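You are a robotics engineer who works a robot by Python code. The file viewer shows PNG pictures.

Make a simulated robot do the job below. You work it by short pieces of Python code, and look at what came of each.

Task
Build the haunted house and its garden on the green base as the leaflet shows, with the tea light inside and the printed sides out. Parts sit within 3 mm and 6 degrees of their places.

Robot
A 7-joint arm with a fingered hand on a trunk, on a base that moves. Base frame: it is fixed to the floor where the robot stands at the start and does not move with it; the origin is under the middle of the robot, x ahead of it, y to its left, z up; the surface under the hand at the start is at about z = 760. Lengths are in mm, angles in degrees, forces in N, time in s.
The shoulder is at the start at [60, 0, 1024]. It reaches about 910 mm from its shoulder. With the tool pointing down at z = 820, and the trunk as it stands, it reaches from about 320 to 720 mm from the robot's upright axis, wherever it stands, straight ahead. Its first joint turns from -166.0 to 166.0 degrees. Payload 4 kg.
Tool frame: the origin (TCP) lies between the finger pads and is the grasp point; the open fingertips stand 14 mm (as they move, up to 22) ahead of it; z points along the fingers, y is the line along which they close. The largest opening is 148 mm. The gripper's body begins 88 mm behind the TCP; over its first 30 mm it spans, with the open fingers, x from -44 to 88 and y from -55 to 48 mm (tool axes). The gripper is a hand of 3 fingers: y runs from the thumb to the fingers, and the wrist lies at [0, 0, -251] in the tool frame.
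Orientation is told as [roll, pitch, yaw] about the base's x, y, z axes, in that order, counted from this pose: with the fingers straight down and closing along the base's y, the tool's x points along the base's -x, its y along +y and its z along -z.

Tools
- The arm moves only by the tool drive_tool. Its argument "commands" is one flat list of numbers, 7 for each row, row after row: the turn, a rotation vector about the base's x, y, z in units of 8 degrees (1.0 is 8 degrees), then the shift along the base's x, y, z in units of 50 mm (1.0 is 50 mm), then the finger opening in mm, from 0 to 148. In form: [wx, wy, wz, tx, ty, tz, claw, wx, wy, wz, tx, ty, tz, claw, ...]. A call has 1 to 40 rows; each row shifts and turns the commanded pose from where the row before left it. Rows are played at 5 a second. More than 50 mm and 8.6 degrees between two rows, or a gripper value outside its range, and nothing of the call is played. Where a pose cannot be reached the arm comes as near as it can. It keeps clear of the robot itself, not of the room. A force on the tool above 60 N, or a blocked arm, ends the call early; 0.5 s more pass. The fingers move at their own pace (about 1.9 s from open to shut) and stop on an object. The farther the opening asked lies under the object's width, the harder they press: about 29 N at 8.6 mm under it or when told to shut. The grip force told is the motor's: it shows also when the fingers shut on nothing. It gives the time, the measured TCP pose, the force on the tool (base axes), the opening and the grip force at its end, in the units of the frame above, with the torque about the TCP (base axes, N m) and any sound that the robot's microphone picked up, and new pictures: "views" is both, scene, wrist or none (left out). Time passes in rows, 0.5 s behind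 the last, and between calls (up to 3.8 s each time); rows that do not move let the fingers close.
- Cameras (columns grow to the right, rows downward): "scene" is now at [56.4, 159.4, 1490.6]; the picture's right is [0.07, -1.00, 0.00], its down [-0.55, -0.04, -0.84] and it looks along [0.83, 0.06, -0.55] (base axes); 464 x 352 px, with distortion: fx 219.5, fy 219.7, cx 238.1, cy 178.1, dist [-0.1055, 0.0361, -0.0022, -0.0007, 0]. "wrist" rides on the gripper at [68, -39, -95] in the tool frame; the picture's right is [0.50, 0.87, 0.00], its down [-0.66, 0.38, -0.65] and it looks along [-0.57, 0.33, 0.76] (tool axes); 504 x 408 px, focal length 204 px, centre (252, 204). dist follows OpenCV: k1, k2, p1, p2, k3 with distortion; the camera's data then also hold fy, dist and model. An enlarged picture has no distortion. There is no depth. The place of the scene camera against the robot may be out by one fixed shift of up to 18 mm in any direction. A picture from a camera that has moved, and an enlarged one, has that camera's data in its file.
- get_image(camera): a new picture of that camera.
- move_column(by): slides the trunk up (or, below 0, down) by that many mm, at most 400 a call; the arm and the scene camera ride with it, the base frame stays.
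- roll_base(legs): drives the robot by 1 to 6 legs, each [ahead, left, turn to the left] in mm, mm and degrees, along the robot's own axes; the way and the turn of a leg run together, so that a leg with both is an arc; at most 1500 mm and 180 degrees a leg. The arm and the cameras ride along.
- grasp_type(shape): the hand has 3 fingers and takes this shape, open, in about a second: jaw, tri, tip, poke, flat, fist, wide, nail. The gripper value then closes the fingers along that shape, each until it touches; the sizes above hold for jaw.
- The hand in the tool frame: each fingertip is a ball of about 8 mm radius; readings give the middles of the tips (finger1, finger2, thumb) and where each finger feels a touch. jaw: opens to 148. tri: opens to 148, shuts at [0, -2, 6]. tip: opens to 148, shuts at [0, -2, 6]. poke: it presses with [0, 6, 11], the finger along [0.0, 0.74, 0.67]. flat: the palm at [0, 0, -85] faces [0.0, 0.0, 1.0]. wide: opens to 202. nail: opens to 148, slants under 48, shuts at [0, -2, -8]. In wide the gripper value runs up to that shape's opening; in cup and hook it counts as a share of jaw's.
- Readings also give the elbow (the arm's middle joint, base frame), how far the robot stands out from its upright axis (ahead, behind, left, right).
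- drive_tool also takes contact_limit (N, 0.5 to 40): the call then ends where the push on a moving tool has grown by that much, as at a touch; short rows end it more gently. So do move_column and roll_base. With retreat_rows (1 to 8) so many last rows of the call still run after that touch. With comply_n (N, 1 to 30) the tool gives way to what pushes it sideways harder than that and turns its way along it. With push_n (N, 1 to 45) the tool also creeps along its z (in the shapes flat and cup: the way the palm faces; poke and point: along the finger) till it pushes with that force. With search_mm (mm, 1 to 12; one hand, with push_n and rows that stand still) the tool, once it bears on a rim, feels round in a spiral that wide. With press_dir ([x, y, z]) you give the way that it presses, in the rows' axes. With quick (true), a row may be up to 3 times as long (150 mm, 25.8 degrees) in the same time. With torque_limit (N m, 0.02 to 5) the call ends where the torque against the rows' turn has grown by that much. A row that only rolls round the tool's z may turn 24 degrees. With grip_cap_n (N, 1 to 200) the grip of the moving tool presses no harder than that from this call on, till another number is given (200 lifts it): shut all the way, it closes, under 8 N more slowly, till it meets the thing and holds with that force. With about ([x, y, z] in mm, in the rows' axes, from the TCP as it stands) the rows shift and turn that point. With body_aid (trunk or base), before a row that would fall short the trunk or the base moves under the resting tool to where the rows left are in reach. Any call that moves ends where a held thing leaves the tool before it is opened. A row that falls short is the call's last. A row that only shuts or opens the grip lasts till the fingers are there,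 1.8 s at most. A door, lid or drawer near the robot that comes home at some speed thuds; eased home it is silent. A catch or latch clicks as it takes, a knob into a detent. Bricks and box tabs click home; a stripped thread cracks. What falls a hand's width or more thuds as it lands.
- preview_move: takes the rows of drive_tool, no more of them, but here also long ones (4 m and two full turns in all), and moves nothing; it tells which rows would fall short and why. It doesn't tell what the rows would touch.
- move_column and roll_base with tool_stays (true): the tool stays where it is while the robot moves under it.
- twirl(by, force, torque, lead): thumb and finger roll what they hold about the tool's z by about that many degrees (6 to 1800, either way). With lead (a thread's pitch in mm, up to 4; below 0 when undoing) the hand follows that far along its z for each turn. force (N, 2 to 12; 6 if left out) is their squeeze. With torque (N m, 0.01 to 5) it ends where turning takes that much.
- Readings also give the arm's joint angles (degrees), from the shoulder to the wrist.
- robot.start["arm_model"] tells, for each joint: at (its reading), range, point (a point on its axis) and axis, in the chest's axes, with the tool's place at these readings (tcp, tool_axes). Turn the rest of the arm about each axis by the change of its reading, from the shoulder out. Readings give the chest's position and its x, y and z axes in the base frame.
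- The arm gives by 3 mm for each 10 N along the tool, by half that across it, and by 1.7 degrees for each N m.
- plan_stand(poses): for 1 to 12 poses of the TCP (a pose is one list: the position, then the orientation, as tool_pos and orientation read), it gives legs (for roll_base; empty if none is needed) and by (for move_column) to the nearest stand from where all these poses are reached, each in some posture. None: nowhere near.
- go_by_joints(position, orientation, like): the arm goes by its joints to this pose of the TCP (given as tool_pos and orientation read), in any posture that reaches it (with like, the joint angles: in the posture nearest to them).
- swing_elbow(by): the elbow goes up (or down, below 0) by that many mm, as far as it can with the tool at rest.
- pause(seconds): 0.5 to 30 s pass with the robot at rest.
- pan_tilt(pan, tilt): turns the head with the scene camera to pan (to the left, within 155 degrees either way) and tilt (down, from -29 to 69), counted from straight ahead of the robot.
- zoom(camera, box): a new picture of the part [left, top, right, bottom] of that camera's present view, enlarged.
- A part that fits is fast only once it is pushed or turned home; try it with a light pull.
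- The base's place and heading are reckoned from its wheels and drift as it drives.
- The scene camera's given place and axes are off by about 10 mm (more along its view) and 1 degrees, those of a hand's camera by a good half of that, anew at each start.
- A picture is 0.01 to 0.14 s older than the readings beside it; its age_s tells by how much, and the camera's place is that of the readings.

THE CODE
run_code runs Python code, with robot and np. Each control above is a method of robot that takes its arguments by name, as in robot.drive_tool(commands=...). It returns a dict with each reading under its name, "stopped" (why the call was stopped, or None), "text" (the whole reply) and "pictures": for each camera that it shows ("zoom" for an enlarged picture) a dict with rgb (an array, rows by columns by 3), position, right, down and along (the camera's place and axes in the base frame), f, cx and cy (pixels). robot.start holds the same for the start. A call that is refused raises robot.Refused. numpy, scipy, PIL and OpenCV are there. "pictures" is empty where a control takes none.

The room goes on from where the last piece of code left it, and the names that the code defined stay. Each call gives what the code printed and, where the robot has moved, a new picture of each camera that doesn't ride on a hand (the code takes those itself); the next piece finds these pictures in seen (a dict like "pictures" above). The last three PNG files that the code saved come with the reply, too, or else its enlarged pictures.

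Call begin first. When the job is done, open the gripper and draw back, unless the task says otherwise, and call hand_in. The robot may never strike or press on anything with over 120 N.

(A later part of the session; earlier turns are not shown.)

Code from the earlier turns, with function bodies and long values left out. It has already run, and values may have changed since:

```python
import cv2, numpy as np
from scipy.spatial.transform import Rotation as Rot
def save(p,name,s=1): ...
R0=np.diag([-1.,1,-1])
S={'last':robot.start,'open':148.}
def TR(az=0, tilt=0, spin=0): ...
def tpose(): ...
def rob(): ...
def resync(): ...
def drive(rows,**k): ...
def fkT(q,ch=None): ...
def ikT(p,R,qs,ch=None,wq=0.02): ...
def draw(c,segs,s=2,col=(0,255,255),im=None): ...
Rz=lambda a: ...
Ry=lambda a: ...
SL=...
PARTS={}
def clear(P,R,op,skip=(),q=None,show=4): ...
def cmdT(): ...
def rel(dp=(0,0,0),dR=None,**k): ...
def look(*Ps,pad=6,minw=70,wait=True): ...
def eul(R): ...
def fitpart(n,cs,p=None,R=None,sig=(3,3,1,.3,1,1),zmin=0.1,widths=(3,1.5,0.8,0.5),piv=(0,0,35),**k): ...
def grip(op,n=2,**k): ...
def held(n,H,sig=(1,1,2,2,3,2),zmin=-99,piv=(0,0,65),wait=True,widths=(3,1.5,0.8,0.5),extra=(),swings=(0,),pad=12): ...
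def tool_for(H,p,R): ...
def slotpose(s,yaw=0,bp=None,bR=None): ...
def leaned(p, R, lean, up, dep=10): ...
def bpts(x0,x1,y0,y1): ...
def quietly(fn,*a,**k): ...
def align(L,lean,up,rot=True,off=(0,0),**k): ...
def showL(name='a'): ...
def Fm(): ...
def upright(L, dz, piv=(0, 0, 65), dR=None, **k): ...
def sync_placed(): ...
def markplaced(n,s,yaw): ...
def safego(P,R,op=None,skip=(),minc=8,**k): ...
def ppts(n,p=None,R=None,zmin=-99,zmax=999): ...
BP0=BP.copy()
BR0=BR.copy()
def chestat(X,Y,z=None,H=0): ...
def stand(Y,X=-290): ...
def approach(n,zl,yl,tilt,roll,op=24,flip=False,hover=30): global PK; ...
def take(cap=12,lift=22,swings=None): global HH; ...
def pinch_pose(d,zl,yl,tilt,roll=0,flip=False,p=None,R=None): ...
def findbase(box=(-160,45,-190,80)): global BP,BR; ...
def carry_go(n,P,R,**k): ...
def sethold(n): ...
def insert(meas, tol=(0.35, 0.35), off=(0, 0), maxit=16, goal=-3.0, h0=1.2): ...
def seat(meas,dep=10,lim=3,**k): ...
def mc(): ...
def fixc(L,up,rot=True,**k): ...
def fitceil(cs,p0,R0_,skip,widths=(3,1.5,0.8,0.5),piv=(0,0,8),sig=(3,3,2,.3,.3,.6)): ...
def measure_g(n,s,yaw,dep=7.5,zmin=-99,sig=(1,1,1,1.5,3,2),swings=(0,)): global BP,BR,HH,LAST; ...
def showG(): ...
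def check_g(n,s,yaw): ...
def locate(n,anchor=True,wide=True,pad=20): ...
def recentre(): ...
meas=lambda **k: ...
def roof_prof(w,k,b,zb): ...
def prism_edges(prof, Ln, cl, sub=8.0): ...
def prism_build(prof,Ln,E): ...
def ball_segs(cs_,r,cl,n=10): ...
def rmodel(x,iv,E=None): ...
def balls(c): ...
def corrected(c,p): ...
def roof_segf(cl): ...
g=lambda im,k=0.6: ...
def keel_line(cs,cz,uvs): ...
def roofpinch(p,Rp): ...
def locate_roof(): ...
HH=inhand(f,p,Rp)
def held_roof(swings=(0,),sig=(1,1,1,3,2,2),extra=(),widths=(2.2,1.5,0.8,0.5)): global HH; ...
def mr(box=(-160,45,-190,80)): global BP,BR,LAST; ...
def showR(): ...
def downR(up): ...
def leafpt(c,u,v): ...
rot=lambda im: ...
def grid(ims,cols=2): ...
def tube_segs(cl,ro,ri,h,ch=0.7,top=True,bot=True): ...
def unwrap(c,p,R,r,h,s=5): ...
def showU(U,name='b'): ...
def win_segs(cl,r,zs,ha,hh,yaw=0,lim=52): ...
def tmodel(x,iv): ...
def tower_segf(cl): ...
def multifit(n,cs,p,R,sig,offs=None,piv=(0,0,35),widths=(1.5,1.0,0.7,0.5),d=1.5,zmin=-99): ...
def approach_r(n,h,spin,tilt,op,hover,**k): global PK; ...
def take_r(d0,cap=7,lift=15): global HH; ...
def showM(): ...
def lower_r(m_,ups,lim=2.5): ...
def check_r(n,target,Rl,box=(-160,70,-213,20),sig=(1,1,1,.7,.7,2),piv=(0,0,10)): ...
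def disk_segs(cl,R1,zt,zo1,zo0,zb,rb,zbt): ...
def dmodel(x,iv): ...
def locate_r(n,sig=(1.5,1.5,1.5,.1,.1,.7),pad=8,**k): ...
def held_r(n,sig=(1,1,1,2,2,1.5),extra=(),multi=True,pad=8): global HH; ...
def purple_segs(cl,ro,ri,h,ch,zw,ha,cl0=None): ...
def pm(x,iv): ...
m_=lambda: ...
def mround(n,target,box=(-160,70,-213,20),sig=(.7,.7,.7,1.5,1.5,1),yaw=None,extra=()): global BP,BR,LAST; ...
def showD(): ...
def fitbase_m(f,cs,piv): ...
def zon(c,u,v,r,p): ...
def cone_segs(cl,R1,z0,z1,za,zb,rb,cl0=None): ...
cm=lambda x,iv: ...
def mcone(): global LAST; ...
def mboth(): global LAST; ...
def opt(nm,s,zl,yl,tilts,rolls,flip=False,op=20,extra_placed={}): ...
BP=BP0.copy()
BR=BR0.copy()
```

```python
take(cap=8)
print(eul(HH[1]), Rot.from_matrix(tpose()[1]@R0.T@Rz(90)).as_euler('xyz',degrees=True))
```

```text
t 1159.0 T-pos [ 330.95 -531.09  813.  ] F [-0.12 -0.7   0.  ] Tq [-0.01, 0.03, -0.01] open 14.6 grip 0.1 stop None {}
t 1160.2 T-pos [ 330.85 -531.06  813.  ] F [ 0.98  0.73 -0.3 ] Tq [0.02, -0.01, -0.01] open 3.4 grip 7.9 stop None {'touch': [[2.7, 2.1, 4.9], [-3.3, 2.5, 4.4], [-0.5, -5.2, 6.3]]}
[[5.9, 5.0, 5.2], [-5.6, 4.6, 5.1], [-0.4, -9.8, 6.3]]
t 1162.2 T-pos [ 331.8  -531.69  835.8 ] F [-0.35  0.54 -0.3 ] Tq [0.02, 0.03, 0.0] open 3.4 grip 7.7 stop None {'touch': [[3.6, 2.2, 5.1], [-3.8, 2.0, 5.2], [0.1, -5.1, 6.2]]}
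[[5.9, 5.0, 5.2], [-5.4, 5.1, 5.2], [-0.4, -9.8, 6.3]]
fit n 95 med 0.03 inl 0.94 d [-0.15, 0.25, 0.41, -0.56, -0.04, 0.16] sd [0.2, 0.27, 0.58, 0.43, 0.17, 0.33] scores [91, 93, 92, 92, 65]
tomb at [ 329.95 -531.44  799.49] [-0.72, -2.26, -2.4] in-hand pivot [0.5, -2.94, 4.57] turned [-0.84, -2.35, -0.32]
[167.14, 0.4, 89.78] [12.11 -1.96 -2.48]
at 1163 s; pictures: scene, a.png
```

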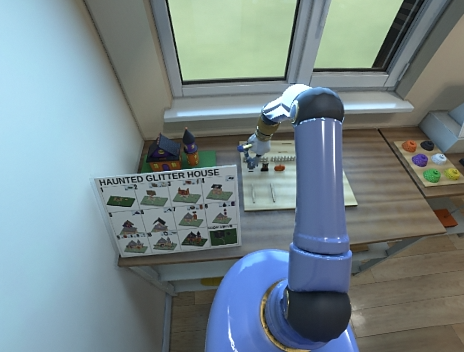

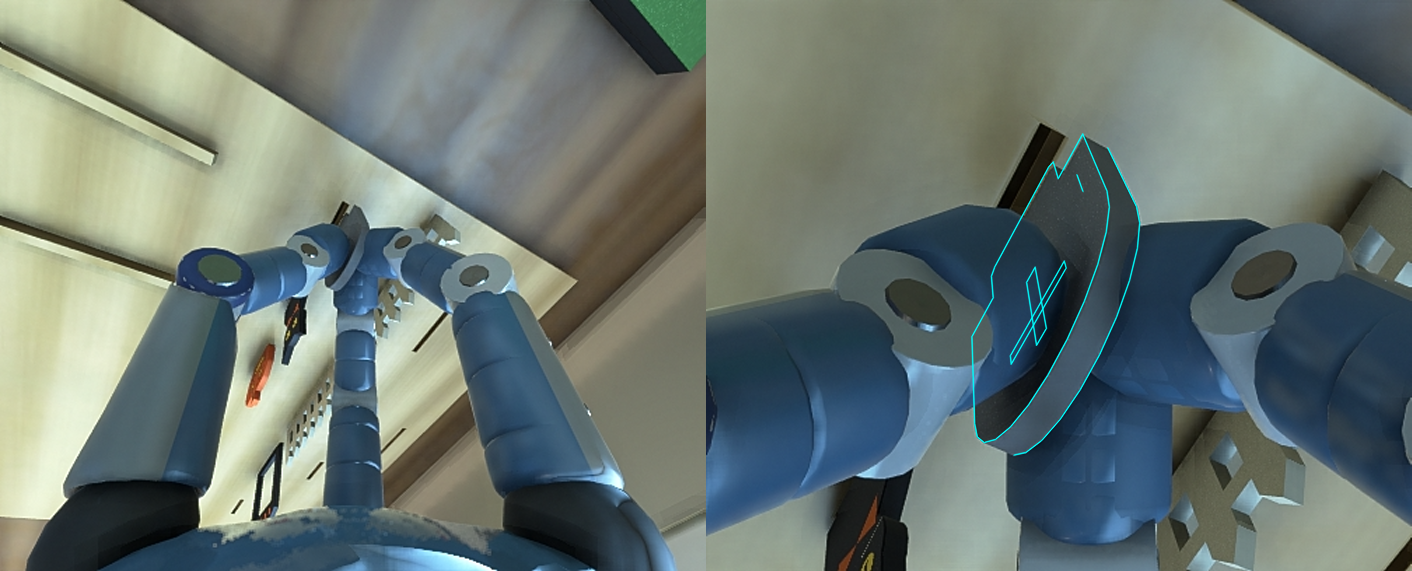

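```python
def measure(n,s,yaw,piv=None,box=None,zmin=-99,swings=(0,),dep=10,sig=(1,1,2,2,3,2)):
    global HH,BP,BR,LAST
    sx,sy,a,b=SL[s]; piv=(0,PK['yl'],PK['zl']) if piv is None else piv
    box=box or (sx-70,sx+45,sy-60,sy+60)
    (f,cs,p,Rp,sg,HH),txt=quietly(held,n,HH,piv=piv,extra=[bpts(*box),bpts(sx-a/2-8,sx+a/2+8,sy-b/2-8,sy+b/2+8)],zmin=zmin,swings=swings,sig=sig,widths=(1.5,1.0,0.7,0.5))
    PARTS[n].update(p=p,R=Rp)
    bp,bR,t2=fitbase_m(f,cs[1:],(sx,sy,0))
    ps,Rs=slotpose(s,yaw,bp,bR)
    e=(p+Rp@[0,0,-dep]-ps)@bR; ang=bR.T@Rot.from_matrix(Rp@Rs.T).as_rotvec(degrees=True)
    print('tab',e.round(2).tolist(),'ang',ang.round(1).tolist(),'|',txt.split('\n')[0][4:27],txt.split('in-hand pivot')[1].strip(),'|',t2[5:29],np.round(eul(bR)[:2],2),'F',Fm())
    BP=bp; BR=Rz(eul(bR)[2]); sync_placed()
    LAST=dict(f=f,cs=cs,p=p,R=Rp,sg=sg,bp=bp,bR=bR,ps=ps,Rs=Rs,e=e,ang=ang,n=n,dep=dep)
    return LAST
def bring(n,s,lean,fb=(-160,0,-190,100)):
    global HH
    piv=(0,PK['yl'],PK['zl']); P,R=cmdT(); (x,y),h=rob()
    carry_go(n,P+[-8,0,70],R,step=15,minh=2,minc=4); carry_go(n,[305,min(y,-480),990],TR(0,0,-90))
    stand(-372,-292); resync()
    f,cs,p,Rp,sg,HH=held(n,HH,piv=piv,swings=(0,-2,2),pad=20,sig=(.5,.5,.5,1,3,1))
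    ps,Rs=slotpose(s,0); P,R=tool_for(HH,*leaned(np.array([min(ps[0]-25,280),min(ps[1],-160),ps[2]]),Rs,lean,100))
    carry_go(n,P,R); sethold(n); save(findbase(fb),'b'); print(S['last']['joint angles'])
n='tomb'; bring(n,'tomb',3)
ps,Rs=slotpose('tomb',0)
P,R=tool_for(HH,*leaned(ps+[-22,0,0],Rs,3,18)); carry_go(n,P,R,step=12,minh=4); print(clear(P,R,12,[n],S['last']['joint angles']))
box=(-160,-40,-10,110); meas=lambda **k:measure(n,'tomb',0,box=box,**{'sig':(.5,.5,.5,1,2,1),**k})
L=meas(); showL()
P,R=tool_for(HH,*leaned(L['ps'],L['Rs'],3,2)); print(clear(P,R,12,[n]))
```

```text
robot (array([-318. , -556.8]), np.float64(-0.1640581917133801)) stop None [645.0, 337.0, 328.0, 323.0] tool [ 286.13 -560.    992.3 ]
robot (array([-301.2 , -379.22]), np.float64(0.035941808286622745)) stop None [644.0, 332.0, 328.0, 293.0] tool [ 295.52 -379.02  992.4 ]
robot (array([-294.4 , -369.15]), np.float64(-0.1640581917133801)) stop None [645.0, 325.0, 328.0, 288.0] tool [ 302.58 -369.77  992.2 ]
fit n 97 med 0.03 inl 0.97 d [-0.01, 0.07, 0.02, -0.33, 0.03, -0.02] sd [0.12, 0.23, 0.33, 0.38, 0.14, 0.27] scores [90, 91, 91]
tomb at [ 301.65 -376.44  956.03] [-13.75, -1.46, -0.1] in-hand pivot [0.56, -2.89, 4.64] turned [-0.72, -1.14, -0.01]
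base [ 399.96 -165.16  778.68] [0.09, 0.12, -0.09] score 556 333
reanchor [4.31 1.34] -0.04 robot (array([-298.69, -371.03]), np.float64(-0.12439269247698803))
[-9.0, 41.1, 10.9, 86.3, 7.3, 48.0, 12.2]
[(24.1, 'wall', 11), (32.5, 'ceil', 8), (36.5, 'roof', 9), (37.6, 'leaflet', 2)]
tab [-18.5, 0.9, 17.48] ang [-0.0, -3.8, -0.2] | n 97 med 0.01 inl 0.98  [0.72, -2.97, 4.4] turned [0.04, -0.7, -0.03] | n 824 med 0.09 inl 0.90  [-0.05  0.09] F [-0.15 -0.2  -0.53]
[(7.5, 'ceil', 8), (14.3, 'roof', 9), (15.5, 'front', 8), (24.0, 'wall', 11)]
at 1176 s; pictures: scene, b.png, a.png
```

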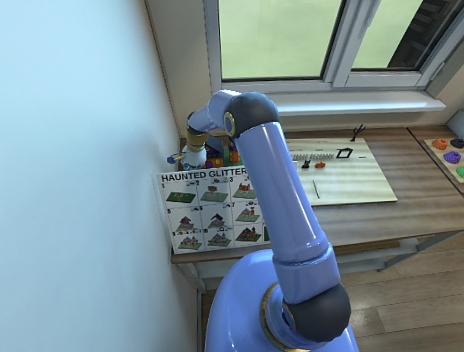

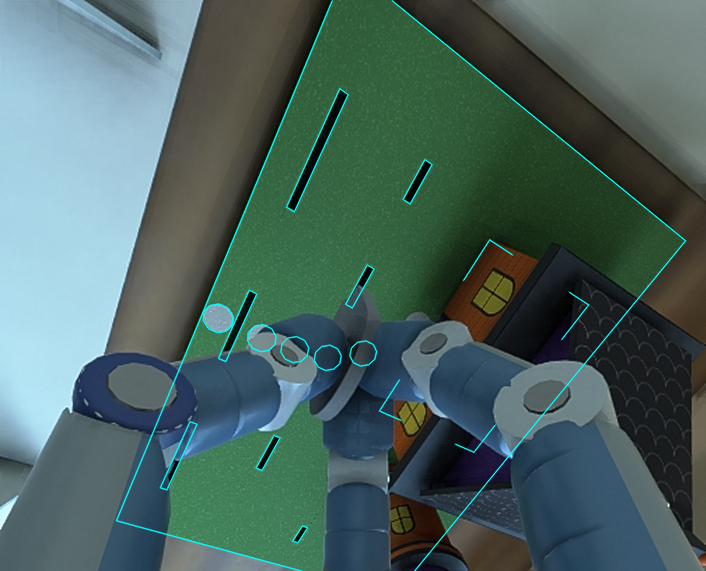

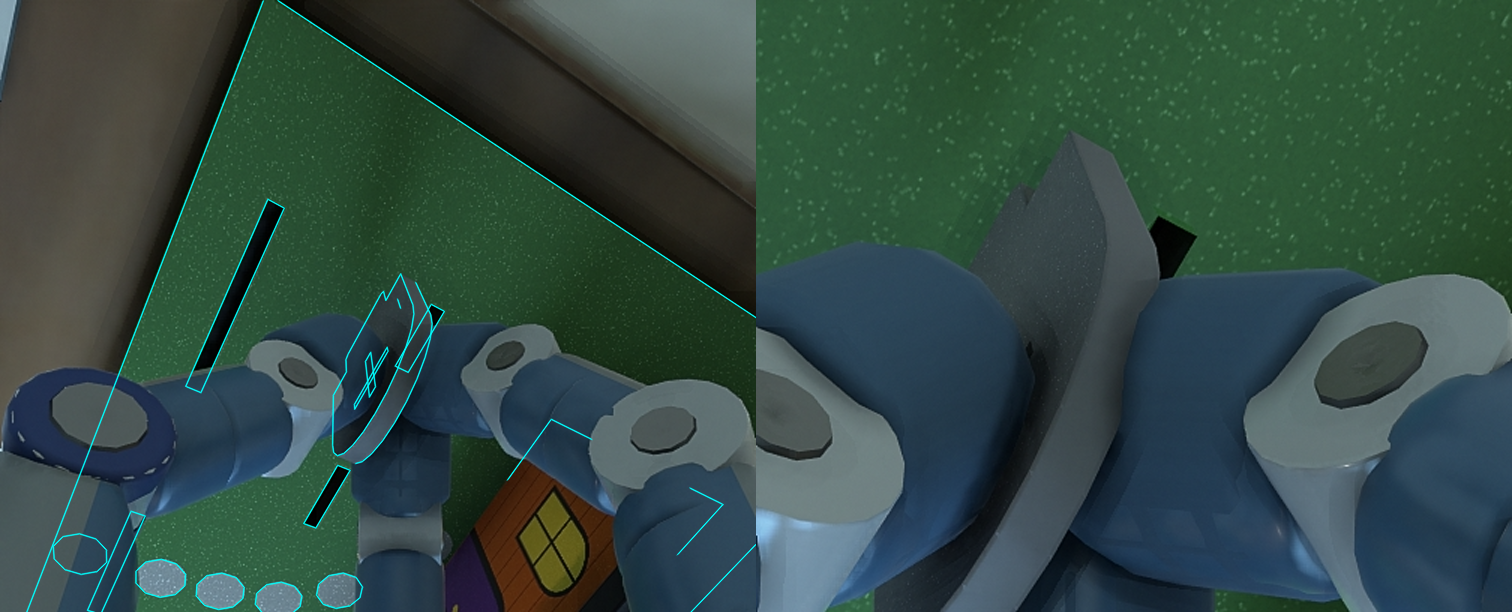

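```python
align(L,3.5,4,off=(-4,0),contact_limit=2.5); L=meas()
align(L,3.5,3,rot=False,contact_limit=2.5); L=meas(); showL(); print(clear(*tpose(),12,[n]))
```

```text
tab [-4.36, -1.09, 3.85] ang [0.1, -3.8, 0.3] | n 98 med 0.02 inl 0.97  [0.67, -2.96, 4.44] turned [0.09, -0.04, -0.03] | n 836 med 0.08 inl 0.91  [0.   0.01] F [-0.37 -0.25  0.05]
tab [0.33, -0.17, 3.1] ang [0.1, -3.7, 0.3] | n 97 med 0.01 inl 0.99  [0.67, -2.95, 4.47] turned [-0.01, -0.01, 0.03] | n 857 med 0.07 inl 0.89  [ 0.02 -0.01] F [-0.09  0.25 -0.47]
[(9.3, 'ceil', 8), (15.8, 'roof', 9), (17.3, 'front', 8), (25.8, 'wall', 11)]
at 1179 s; pictures: scene, a.png
```

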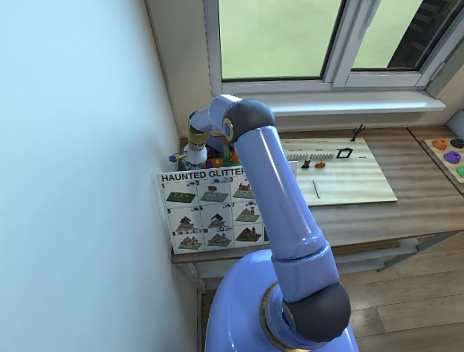

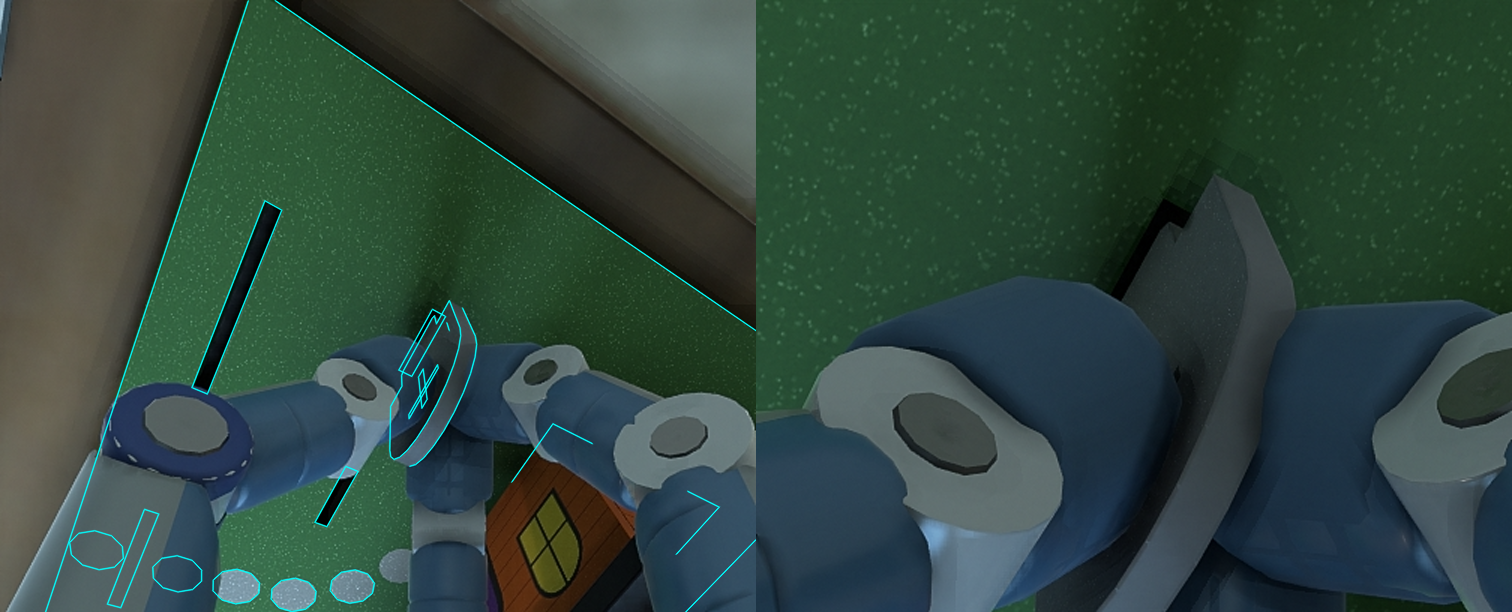

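```python
meas=lambda **k:measure(n,'tomb',0,box=box,**{'sig':(.2,.1,.1,.3,2,.5),**k})
ok=insert(meas,tol=(0.35,0.5),off=(0.15,0)); showL()
```

```text
tab [0.44, -0.07, 1.04] ang [0.1, -3.7, 0.3] | n 97 med 0.02 inl 0.96  [0.66, -2.95, 4.47] turned [0.01, 0.0, -0.02] | n 823 med 0.07 inl 0.90  [0.07 0.13] F [ 0.08 -0.29 -0.25]
tab [0.02, -0.44, -1.22] ang [0.1, -3.9, 0.3] | n 97 med 0.02 inl 0.97  [0.63, -2.94, 4.46] turned [0.01, -0.16, 0.03] | n 805 med 0.06 inl 0.89  [0.01 0.09] F [0.15 0.09 0.38]
tab [0.33, -0.42, -2.51] ang [0.0, -4.1, 0.3] | n 96 med 0.02 inl 0.96  [0.61, -2.91, 4.45] turned [-0.08, -0.22, -0.06] | n 796 med 0.06 inl 0.90  [-0.    0.08] F [ 0.17 -0.39 -0.14]
tab [0.65, -0.54, -3.81] ang [-0.2, -4.4, 0.2] | n 98 med 0.03 inl 0.90  [0.56, -2.88, 4.44] turned [-0.2, -0.24, -0.03] | n 793 med 0.07 inl 0.90  [0.03 0.05] F [ 0.07 -0.11  0.  ]
IN
at 1184 s; pictures: scene, a.png
```

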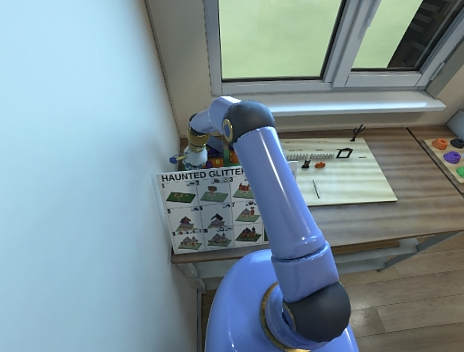

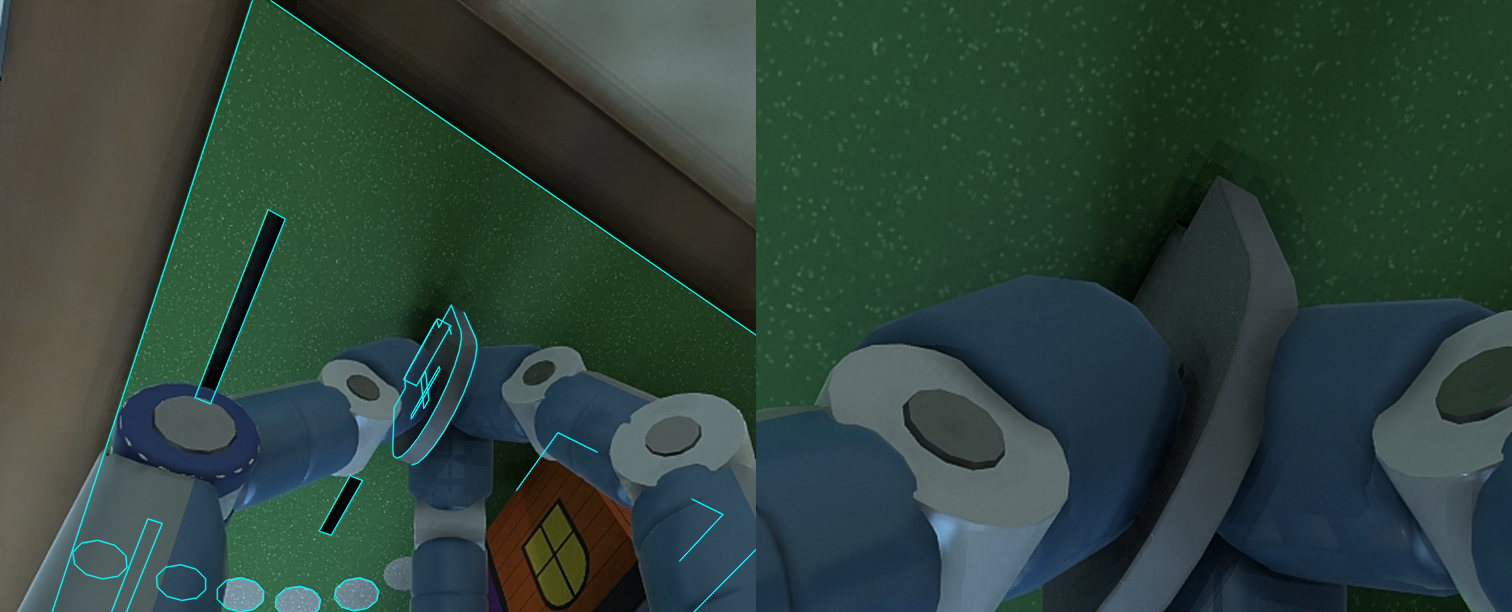

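```python
piv=(0,0,PK['zl'])
upright(LAST,1.5,piv=piv,contact_limit=4); L=meas(zmin=0); print(clear(*tpose(),12,[n]))
L=seat(meas)
```

```text
upright [ 2.53  0.41 -1.5 ]
tab [0.46, -0.19, -5.61] ang [0.1, -1.2, 0.1] | n 85 med 0.01 inl 0.95  [0.64, -2.97, 4.47] turned [0.26, 3.1, -0.11] | n 790 med 0.06 inl 0.89  [0.03 0.04] F [-0.31  0.33 -0.35]
[(7.3, 'ceil', 8), (13.3, 'roof', 9), (15.2, 'front', 8), (23.6, 'gab1', 9)]
t 1187.4 T-pos [ 303.91 -103.47  816.1 ] F [-0.44 -0.7   2.6 ] Tq [-0.0, 0.06, -0.01] open 3.6 grip 8.2 stop stopped in row 9: the force on the tool changed by as much as was asked; the commanded pose now lies on the row's line, as far along as the tool got {'touch': [None, None, [0.2, -4.9, 6.1]]}
tab [0.5, 0.09, -10.42] ang [0.0, -1.2, 0.2] | n 82 med 0.02 inl 0.96  [0.61, -2.91, 4.44] turned [-0.06, 0.03, 0.04] | n 777 med 0.07 inl 0.88  [0.07 0.03] F [-0.36 -0.5   1.24]
at 1188 s; pictures: scene, a.png
```

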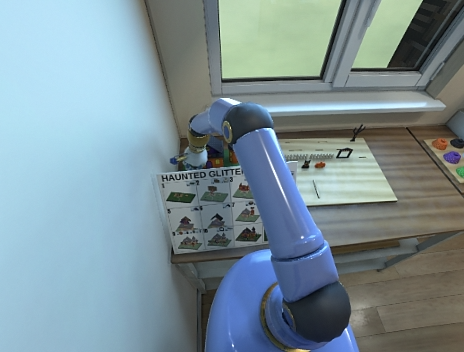

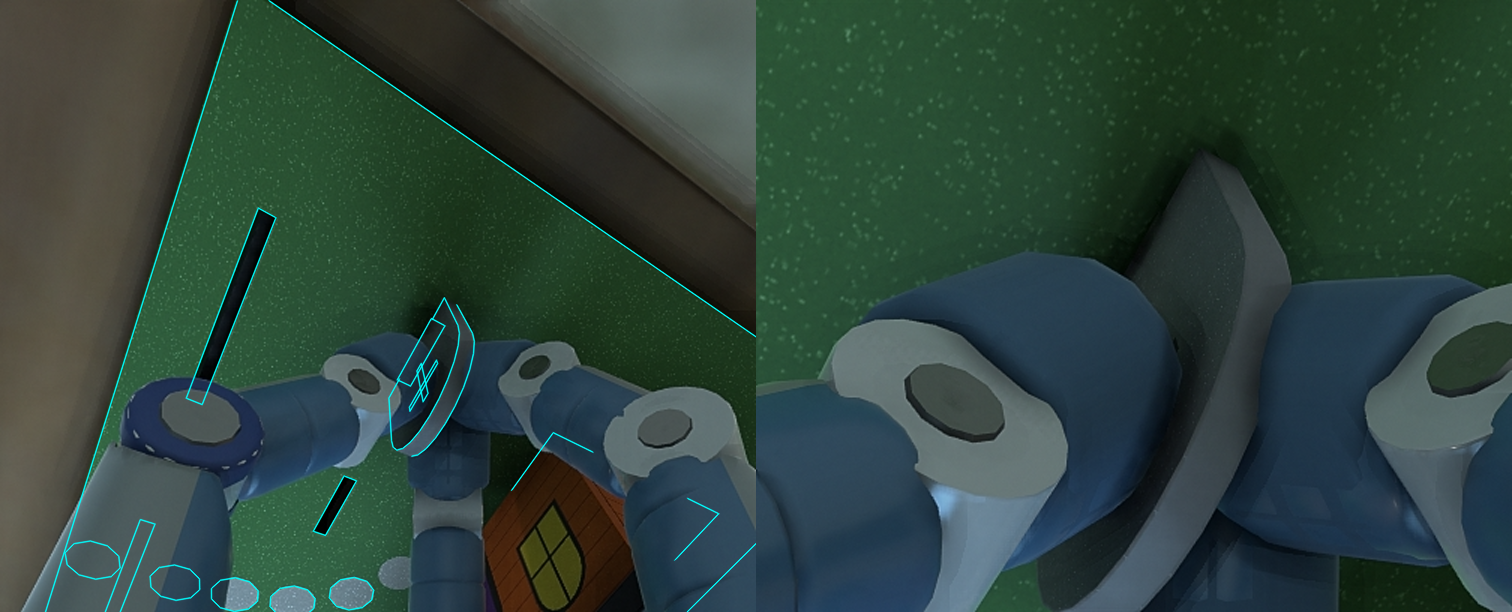

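```python
def release2(n,s,op=20,up=26,back=14):
    rel([0,0,0.5],quiet=True); print(clear(*tpose(),op,[n])); grip(op,3)
    P,R=cmdT(); safego(P+[-0.5,0,up],R,skip=[n],minc=2,step=6,contact_limit=3)
    markplaced(n,s,0); safego(P+[-back,0,up+15],R,step=10,minc=2)
    sx,sy,a,b=SL[s]; ps,Rs=slotpose(s,0)
    f,cs=look(ppts(n,ps,Rs,zmin=0),bpts(sx-70,sx+50,sy-70,sy+70),pad=10)
    bp,bR,t2=fitbase_m(f,cs[1:],(sx,sy,0)); ps,Rs=slotpose(s,0,bp,bR)
    p,Rp,sg=fitpart(n,cs[:1],ps,Rs,sig=(.6,.6,.6,.5,3,1),zmin=0,piv=(0,0,0),widths=(1.5,1,0.7,0.5))
    print('placed',n,((p-ps)@bR).round(2).tolist(),(bR.T@Rot.from_matrix(Rp@Rs.T).as_rotvec(degrees=True)).round(2).tolist(),t2[:29])
    save(np.hstack([draw(f,[],1.4),draw(cs[0],sg,1.4)]),'b')
release2('tomb','tomb')
```

```text
[(6.9, 'ceil', 8), (12.2, 'roof', 9), (14.2, 'front', 8), (19.9, 'base', 6)]
t 1190.0 T-pos [ 303.98 -104.23  816.8 ] F [ 0.28  0.22 -0.4 ] Tq [0.01, 0.01, -0.01] open 20.5 grip 0.1 stop None {}
 fit n 144 med 0.05 inl 0.92 d [0.01, -0.01, 0.05, -0.03, -0.09, -0.02] sd [0.14, 0.12, 0.42, 0.28, 0.21, 0.26]
placed tomb [0.17, 0.24, 0.12] [0.2, -0.16, -0.26]  fit n 830 med 0.09 inl 0.94
at 1193 s; pictures: scene, b.png
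```

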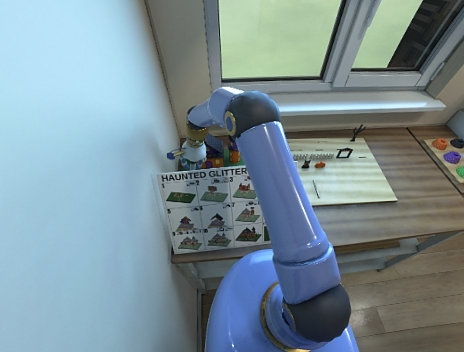

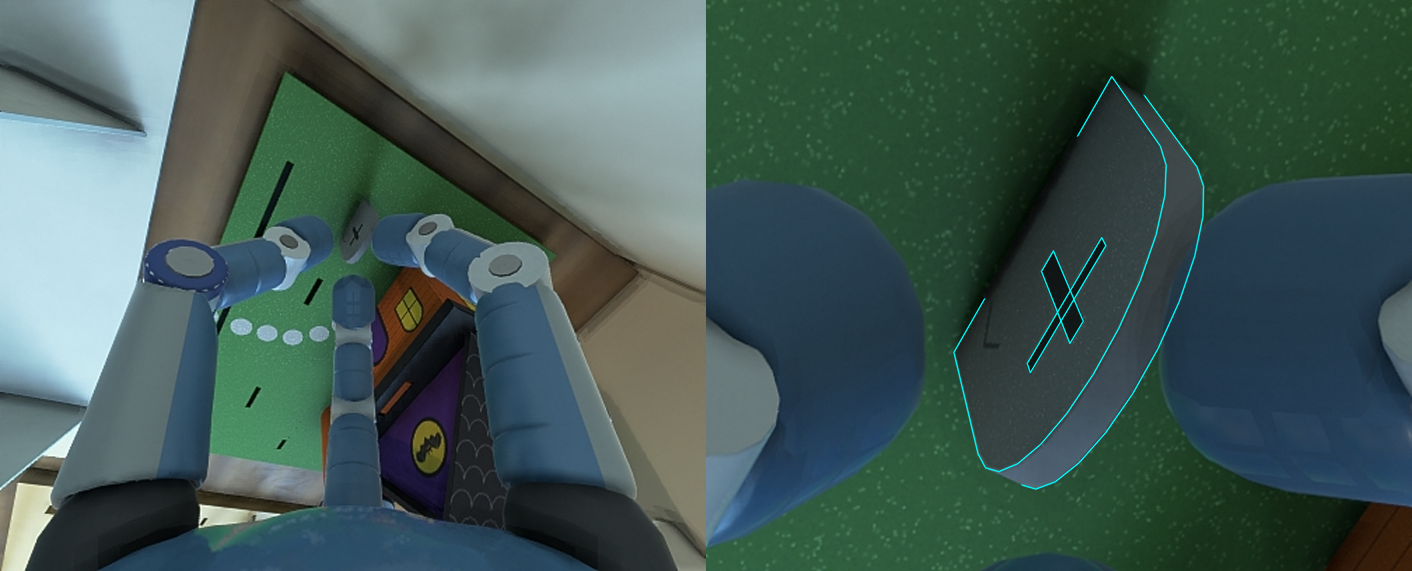

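```python
def leave():
    P,R=cmdT(); safego([min(P[0],290),P[1]-15,940],R,step=18,minc=5); safego([295,-400,990],TR(0,3,-90),step=28,op=24)
leave()
stand(-600,-295); resync()
approach('cat',38,0,2,14,op=24,hover=35)
```

```text
robot (array([-309.7 , -371.52]), np.float64(0.07560730752301481)) stop None [638.0, 333.0, 328.0, 288.0] tool [ 284.73 -400.26  990.  ]
robot (array([-307.45, -596.19]), np.float64(0.07560730752301481)) stop None [637.0, 333.0, 328.0, 309.0] tool [ 284.1  -624.72  988.7 ]
robot (array([-296.15, -598.96]), np.float64(0.17560730752302334)) stop None [638.0, 333.0, 327.0, 306.0] tool [ 296.2 -630.5  990.2]
cat seen at [ 323.51 -590.81  775.38] [-0.04, -0.02, -1.71] off [-3.62 -1.45  0.28]  fit n 109 med 0.11 inl 0.86 d score 100
reanchor [-3.62 -1.45] -0.0 robot (array([-292.52, -597.52]), np.float64(0.17560730752302334))
cat seen at [ 327.11 -589.45  775.17] [-0.04, 0.06, -1.87] off [-0.02 -0.09  0.07]  fit n 108 med 0.10 inl 0.86 d score 100
 servo [ -3.69  -0.95 -36.17] [-0.03, 0.18, 0.04]
t 1206.3 T-pos [ 327.86 -590.27  817.  ] F [ 0.76  0.7  -0.1 ] Tq [0.0, 0.0, 0.0] open 24.9 grip 0.0 stop None {}
cat seen at [ 326.71 -588.41  776.23] [-0.06, 0.03, -1.69] off [-0.42  0.95  1.13]  fit n 170 med 0.10 inl 0.84 d score 153
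 left [-0.01 -0.03  3.16]
 servo [-0.01 -0.03  3.16] [-0.02, 0.21, 0.18]
cat seen at [ 326.22 -587.56  776.46] [-0.04, 0.06, -1.86] off [-0.91  1.81  1.36]  fit n 167 med 0.11 inl 0.84 d score 148
 left [-0.18 -0.09 -0.91]
at 1208 s; pictures: scene, a.png
```

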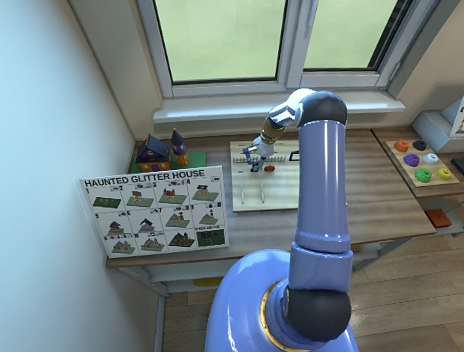

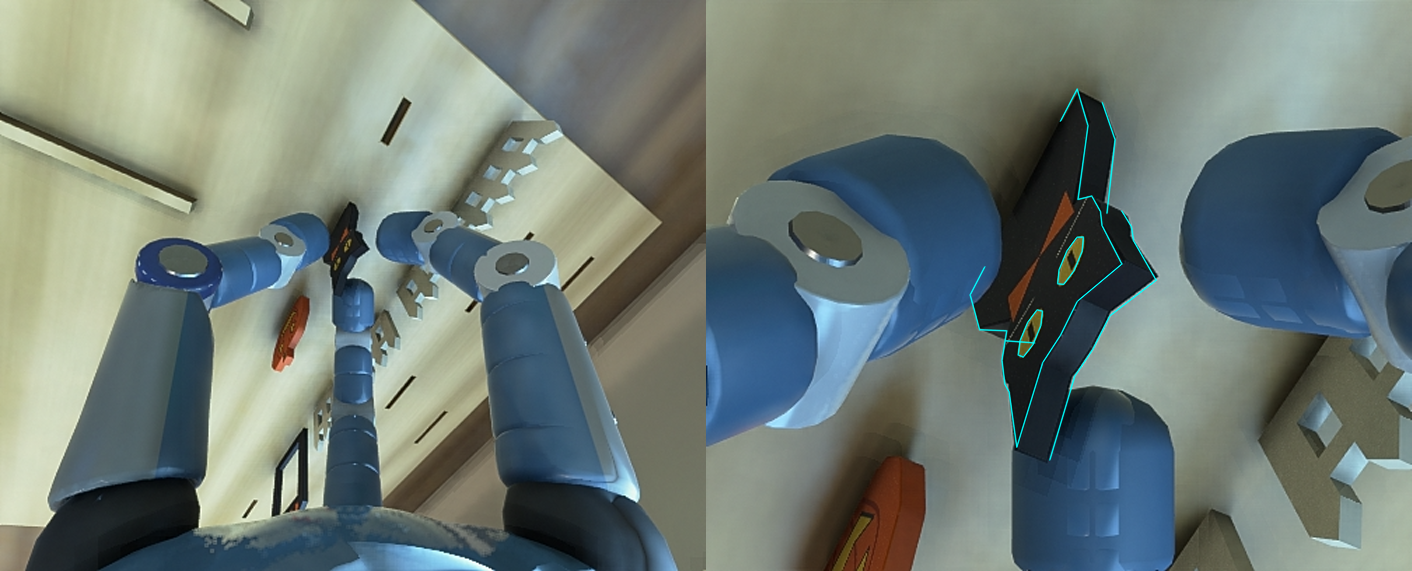

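```python
take(cap=8)
```

```text
t 1209.2 T-pos [ 328.4  -590.24  820.9 ] F [ 0.28 -0.09  0.8 ] Tq [-0.01, 0.0, 0.02] open 14.3 grip 0.0 stop None {}
t 1210.6 T-pos [ 328.3  -590.21  820.9 ] F [0.25 0.76 0.2 ] Tq [-0.01, -0.03, -0.04] open 2.0 grip 8.0 stop None {'touch': [None, [-3.8, 2.1, 5.0], [-0.5, -5.2, 5.7]]}
[[6.6, 4.6, 4.9], [-6.4, 5.0, 6.2], [-0.5, -9.6, 5.2]]
t 1212.7 T-pos [ 328.43 -591.41  843.9 ] F [-0.16  0.16  0.2 ] Tq [0.01, 0.01, 0.02] open 1.7 grip 8.2 stop None {'touch': [None, [-4.2, 0.5, 6.2], [-0.2, -4.7, 5.5]]}
[[4.8, 5.4, 5.3], [-7.2, 4.5, 5.6], [-0.5, -9.6, 5.2]]
fit n 114 med 0.12 inl 0.75 d [0.07, -0.16, -0.29, 0.24, -0.07, 0.05] sd [0.3, 0.31, 1.05, 0.32, 0.16, 0.42] scores [92, 89, 88, 89, 78]
cat at [ 329.84 -588.1   797.7 ] [2.05, -3.93, -6.86] in-hand pivot [-0.75, -2.96, 7.02] turned [1.74, -4.12, -5.05]
at 1213 s; pictures: scene, a.png
```

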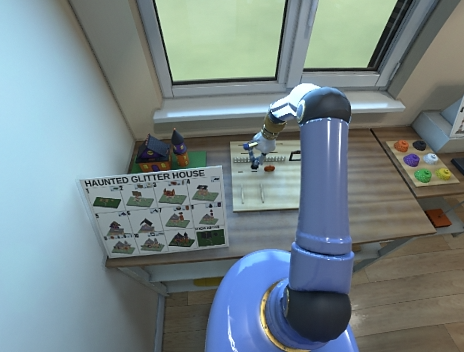

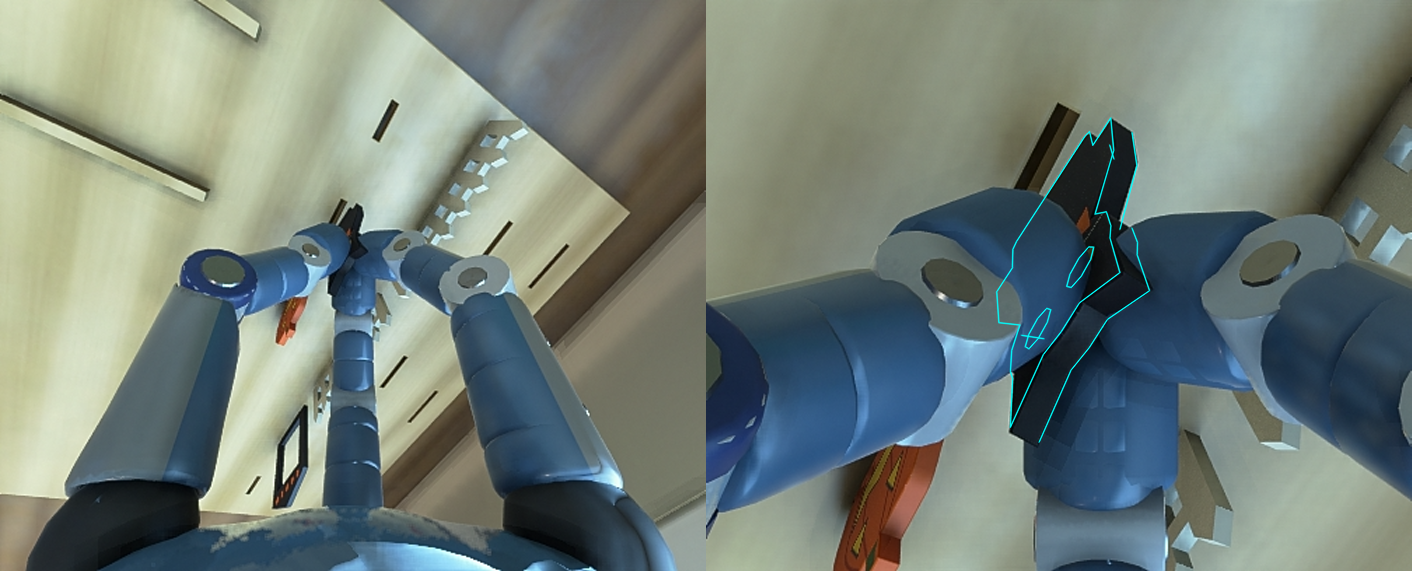

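```python
n='cat'; bring(n,'cat',3)
f,cs,p,Rp,sg,HH=held(n,HH,piv=(0,0,38),pad=8,sig=(.5,.5,.5,1,2,2)); save(np.hstack([draw(cs[0],sg,1.8),draw(cs[0],[],1.8)]),'c')
ps,Rs=slotpose('cat',0)
P,R=tool_for(HH,*leaned(ps+[-20,0,0],Rs,4,18)); carry_go(n,P,R,step=12,minh=4); print(clear(P,R,12,[n],S['last']['joint angles']))
box=(-160,-40,-70,90); meas=lambda **k:measure(n,'cat',0,box=box,**{'sig':(.5,.5,.5,1,2,1),**k})
L=meas(); showL()
P,R=tool_for(HH,*leaned(L['ps'],L['Rs'],4,2)); print(clear(P,R,12,[n]),clear(P+[3,0,-12],R,20,[n]))
```

```text
robot (array([-308.39, -600.93]), np.float64(-0.32439269247697666)) stop None [645.0, 332.0, 328.0, 305.0] tool [ 287.45 -599.81  992.7 ]
robot (array([-307.13, -375.2 ]), np.float64(-0.12439269247698803)) stop None [645.0, 333.0, 328.0, 295.0] tool [ 285.83 -372.92  992.4 ]
robot (array([-297.6 , -369.91]), np.float64(-0.024392692476979505)) stop None [646.0, 321.0, 328.0, 291.0] tool [ 302.15 -367.46  991.4 ]
robot (array([-291.81, -369.61]), np.float64(-0.22439269247698235)) stop None [646.0, 316.0, 327.0, 294.0] tool [ 307.22 -369.65  990.7 ]
fit n 110 med 0.11 inl 0.80 d [-0.03, -0.06, 0.06, -0.23, -0.03, -0.55] sd [0.13, 0.24, 0.4, 0.27, 0.12, 0.37] scores [92, 92, 92]
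cat at [ 306.53 -378.99  947.49] [-10.89, -4.06, -7.77] in-hand pivot [-0.85, -3.05, 6.56] turned [1.16, -0.7, -3.88]
base [ 399.22 -165.91  779.7 ] [0.05, 0.01, -0.14] score 525 356
reanchor [3.57 0.6 ] -0.09 robot (array([-295.18, -371.2 ]), np.float64(-0.13936252260619142))
[-10.5, 41.1, 10.4, 83.6, 4.9, 53.2, 7.0]
fit n 103 med 0.09 inl 0.82 d [0.0, 0.01, 0.02, -0.05, -0.0, -0.1] sd [0.16, 0.16, 0.43, 0.27, 0.15, 0.42] scores [85]
cat at [ 273.2  -166.34  890.67] [0.4, -2.86, -0.8] in-hand pivot [-0.67, -3.03, 6.63] turned [0.26, 0.18, -0.71]
[(30.4, 'ceil', 7), (31.6, 'roof', 9), (39.6, 'tomb', 3), (40.7, 'leaflet', 11)]
tab [-19.6, -1.26, 17.96] ang [0.9, -4.0, 0.3] | n 103 med 0.08 inl 0.85 [-0.77, -2.82, 6.7] turned [0.78, 0.17, 0.57] | n 889 med 0.12 inl 0.88  [0.16 0.07] F [-0.24  0.16 -0.67]
[(6.0, 'ceil', 8), (8.1, 'roof', 9), (17.1, 'front', 7), (24.7, 'sideA', 8)] [(-1.4, 'ceil', 8), (4.1, 'roof', 9), (7.7, 'front', 8), (16.0, 'sideA', 8)]
at 1227 s; pictures: scene, b.png, c.png, a.png
```

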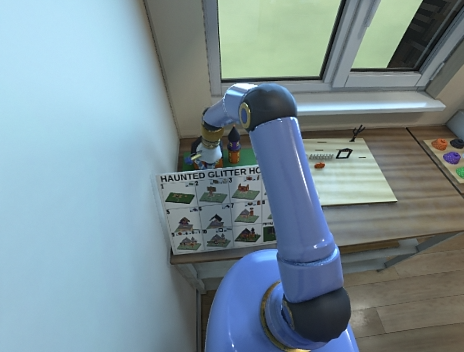

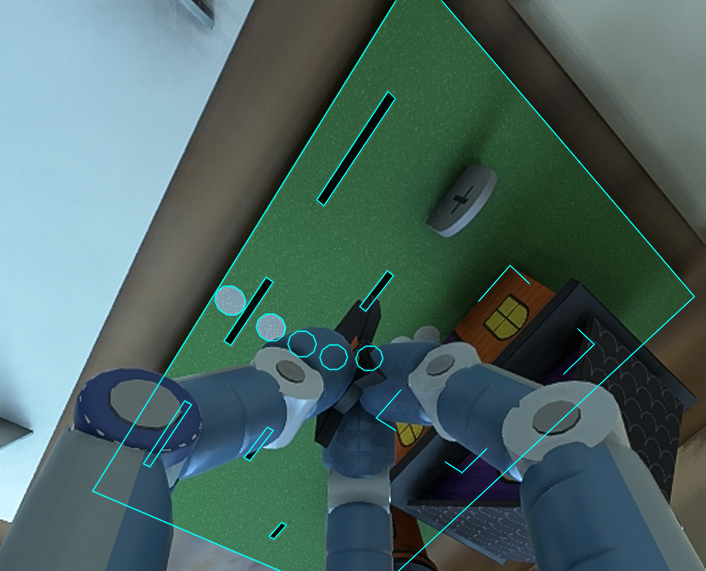

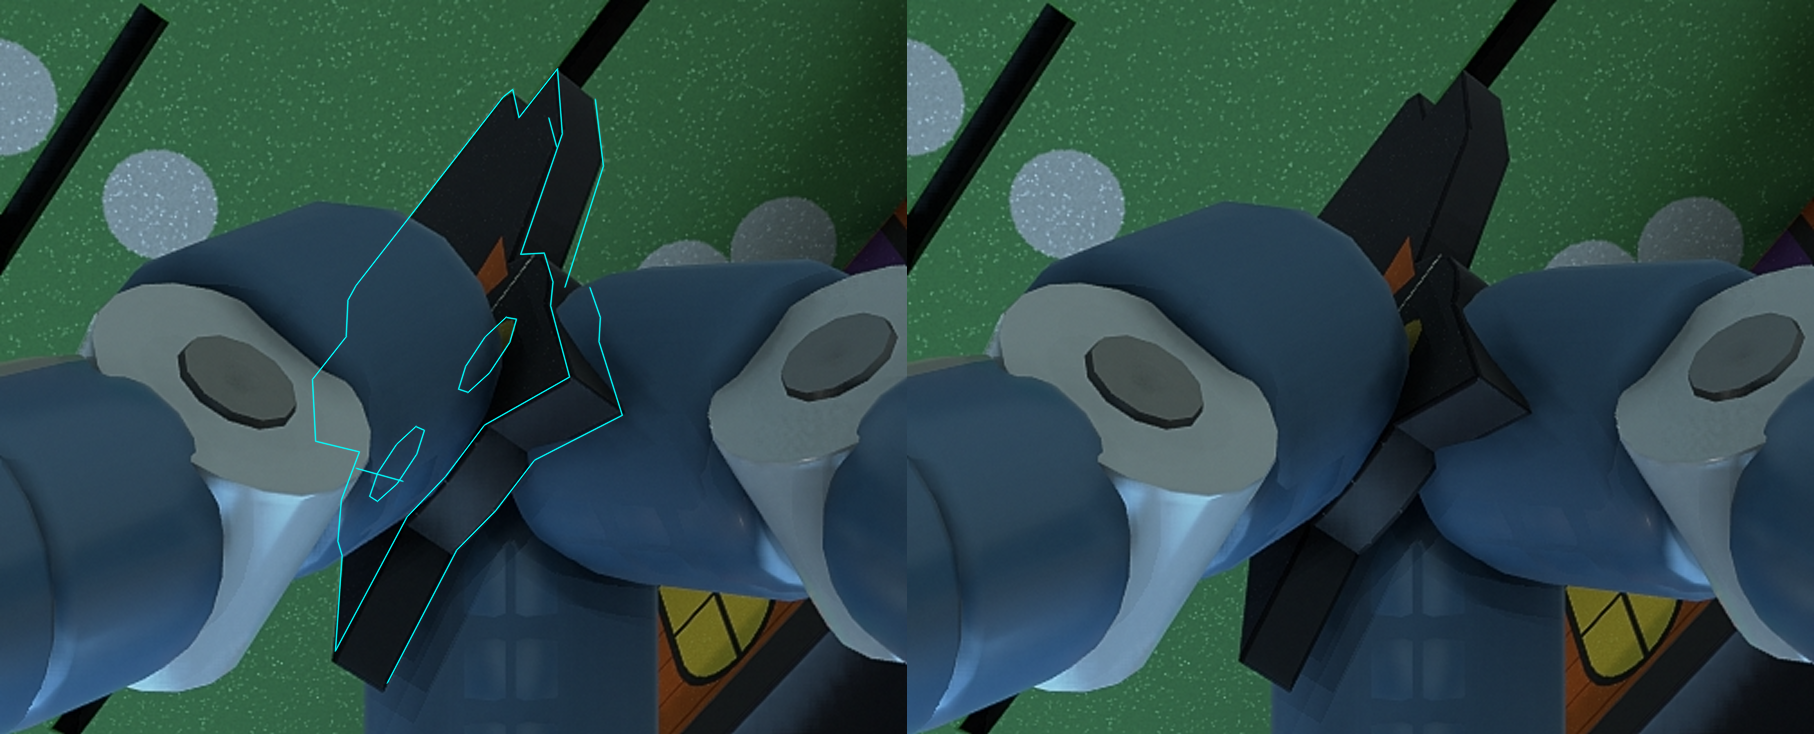

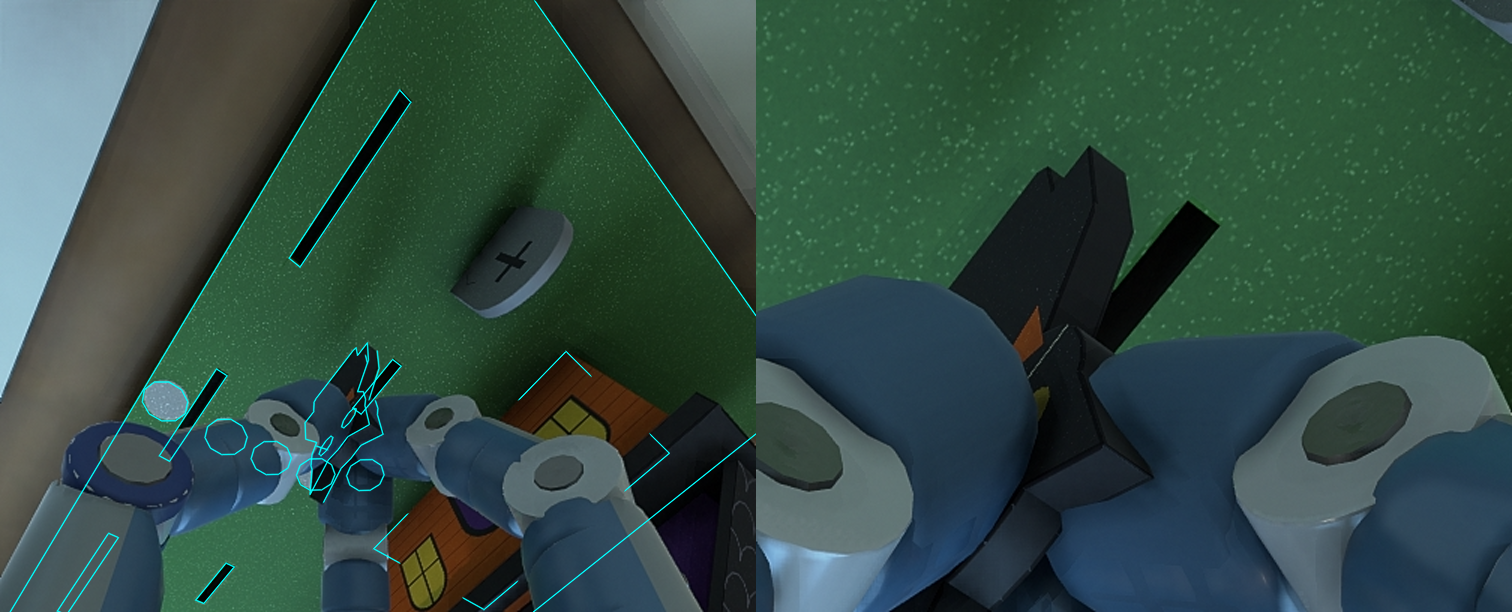

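```python
align(L,4.5,4,off=(-4,0),contact_limit=2.5); L=meas()
align(L,4.5,3,rot=False,contact_limit=2.5); L=meas(); print(clear(*tpose(),12,[n]))
meas=lambda **k:measure(n,'cat',0,box=box,**{'sig':(.2,.1,.1,.4,2,1),**k})
ok=insert(meas,tol=(0.35,0.5),off=(0.15,0),maxit=8); showL(); print(clear(*tpose(),12,[n]))
```

```text
tab [-3.86, -0.01, 4.64] ang [-0.4, -4.8, 0.4] | n 100 med 0.10 inl 0.84 [-0.87, -2.68, 6.77] turned [-0.19, -0.09, -0.01] | n 742 med 0.11 inl 0.87  [0.02 0.09] F [-0.33  0.    0.11]
tab [-0.87, -0.87, 2.43] ang [-0.0, -3.9, -0.1] | n 91 med 0.09 inl 0.82  [-0.89, -2.65, 6.9] turned [0.32, 0.87, -0.46] | n 754 med 0.11 inl 0.83  [0.   0.12] F [-0.07  0.32 -0.35]
[(8.7, 'ceil', 8), (11.1, 'roof', 9), (19.2, 'front', 7), (26.3, 'gab1', 8)]
tab [-0.66, 1.09, 1.73] ang [0.8, -2.7, -0.4] | n 90 med 0.11 inl 0.82  [-0.67, -2.78, 7.0] turned [0.83, 1.18, -0.32] | n 715 med 0.11 inl 0.83  [0.01 0.05] F [-0.42 -0.36 -0.48]
tab [-0.54, 0.39, 1.35] ang [0.9, -2.8, -0.1] | n 87 med 0.10 inl 0.78  [-0.61, -2.77, 7.03] turned [0.11, -0.14, 0.29] | n 710 med 0.11 inl 0.82  [0.05 0.01] F [-0.24 -0.42 -0.26]
tab [-0.55, 0.38, 1.33] ang [0.8, -2.7, -0.1] | n 88 med 0.09 inl 0.83  [-0.58, -2.75, 7.04] turned [-0.09, 0.05, -0.04] | n 711 med 0.11 inl 0.83  [0.06 0.01] F [ 0.   -0.12  0.02]
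tab [1.23, -0.7, 1.63] ang [0.6, -2.7, -0.5] | n 78 med 0.11 inl 0.81  [-0.56, -2.77, 7.06] turned [-0.21, 0.02, -0.37] | n 763 med 0.10 inl 0.83  [0.04 0.12] F [ 0.18 -0.38 -0.23]
tab [-0.53, 1.16, 1.31] ang [1.3, -1.7, -0.8] | n 85 med 0.12 inl 0.79  [-0.44, -2.82, 7.1] turned [0.7, 1.05, -0.3] | n 752 med 0.11 inl 0.84  [-0.02  0.08] F [ 0.08 -0.01  0.11]
tab [-0.64, 0.73, 1.92] ang [1.7, -0.4, -1.7] | n 74 med 0.14 inl 0.80  [-0.31, -2.86, 7.15] turned [0.46, 1.31, -0.84] | n 725 med 0.11 inl 0.84  [-0.07  0.07] F [-0.08 -0.02 -0.39]
tab [-0.57, 0.0, 1.61] ang [1.9, -0.4, -1.4] | n 81 med 0.17 inl 0.73  [-0.24, -2.88, 7.18] turned [0.13, -0.08, 0.26] | n 725 med 0.11 inl 0.84  [-0.02  0.13] F [ 0.12  0.13 -0.06]
tab [-0.6, 0.25, 1.63] ang [2.1, -0.3, -1.1] | n 84 med 0.16 inl 0.76  [-0.17, -2.77, 7.21] turned [0.23, 0.16, 0.33] | n 729 med 0.10 inl 0.84  [-0.02  0.13] F [0.01 0.05 0.02]
[(5.3, 'ceil', 8), (8.1, 'roof', 9), (15.7, 'front', 7), (23.2, 'sideA', 8)]
at 1239 s; pictures: scene, a.png
```

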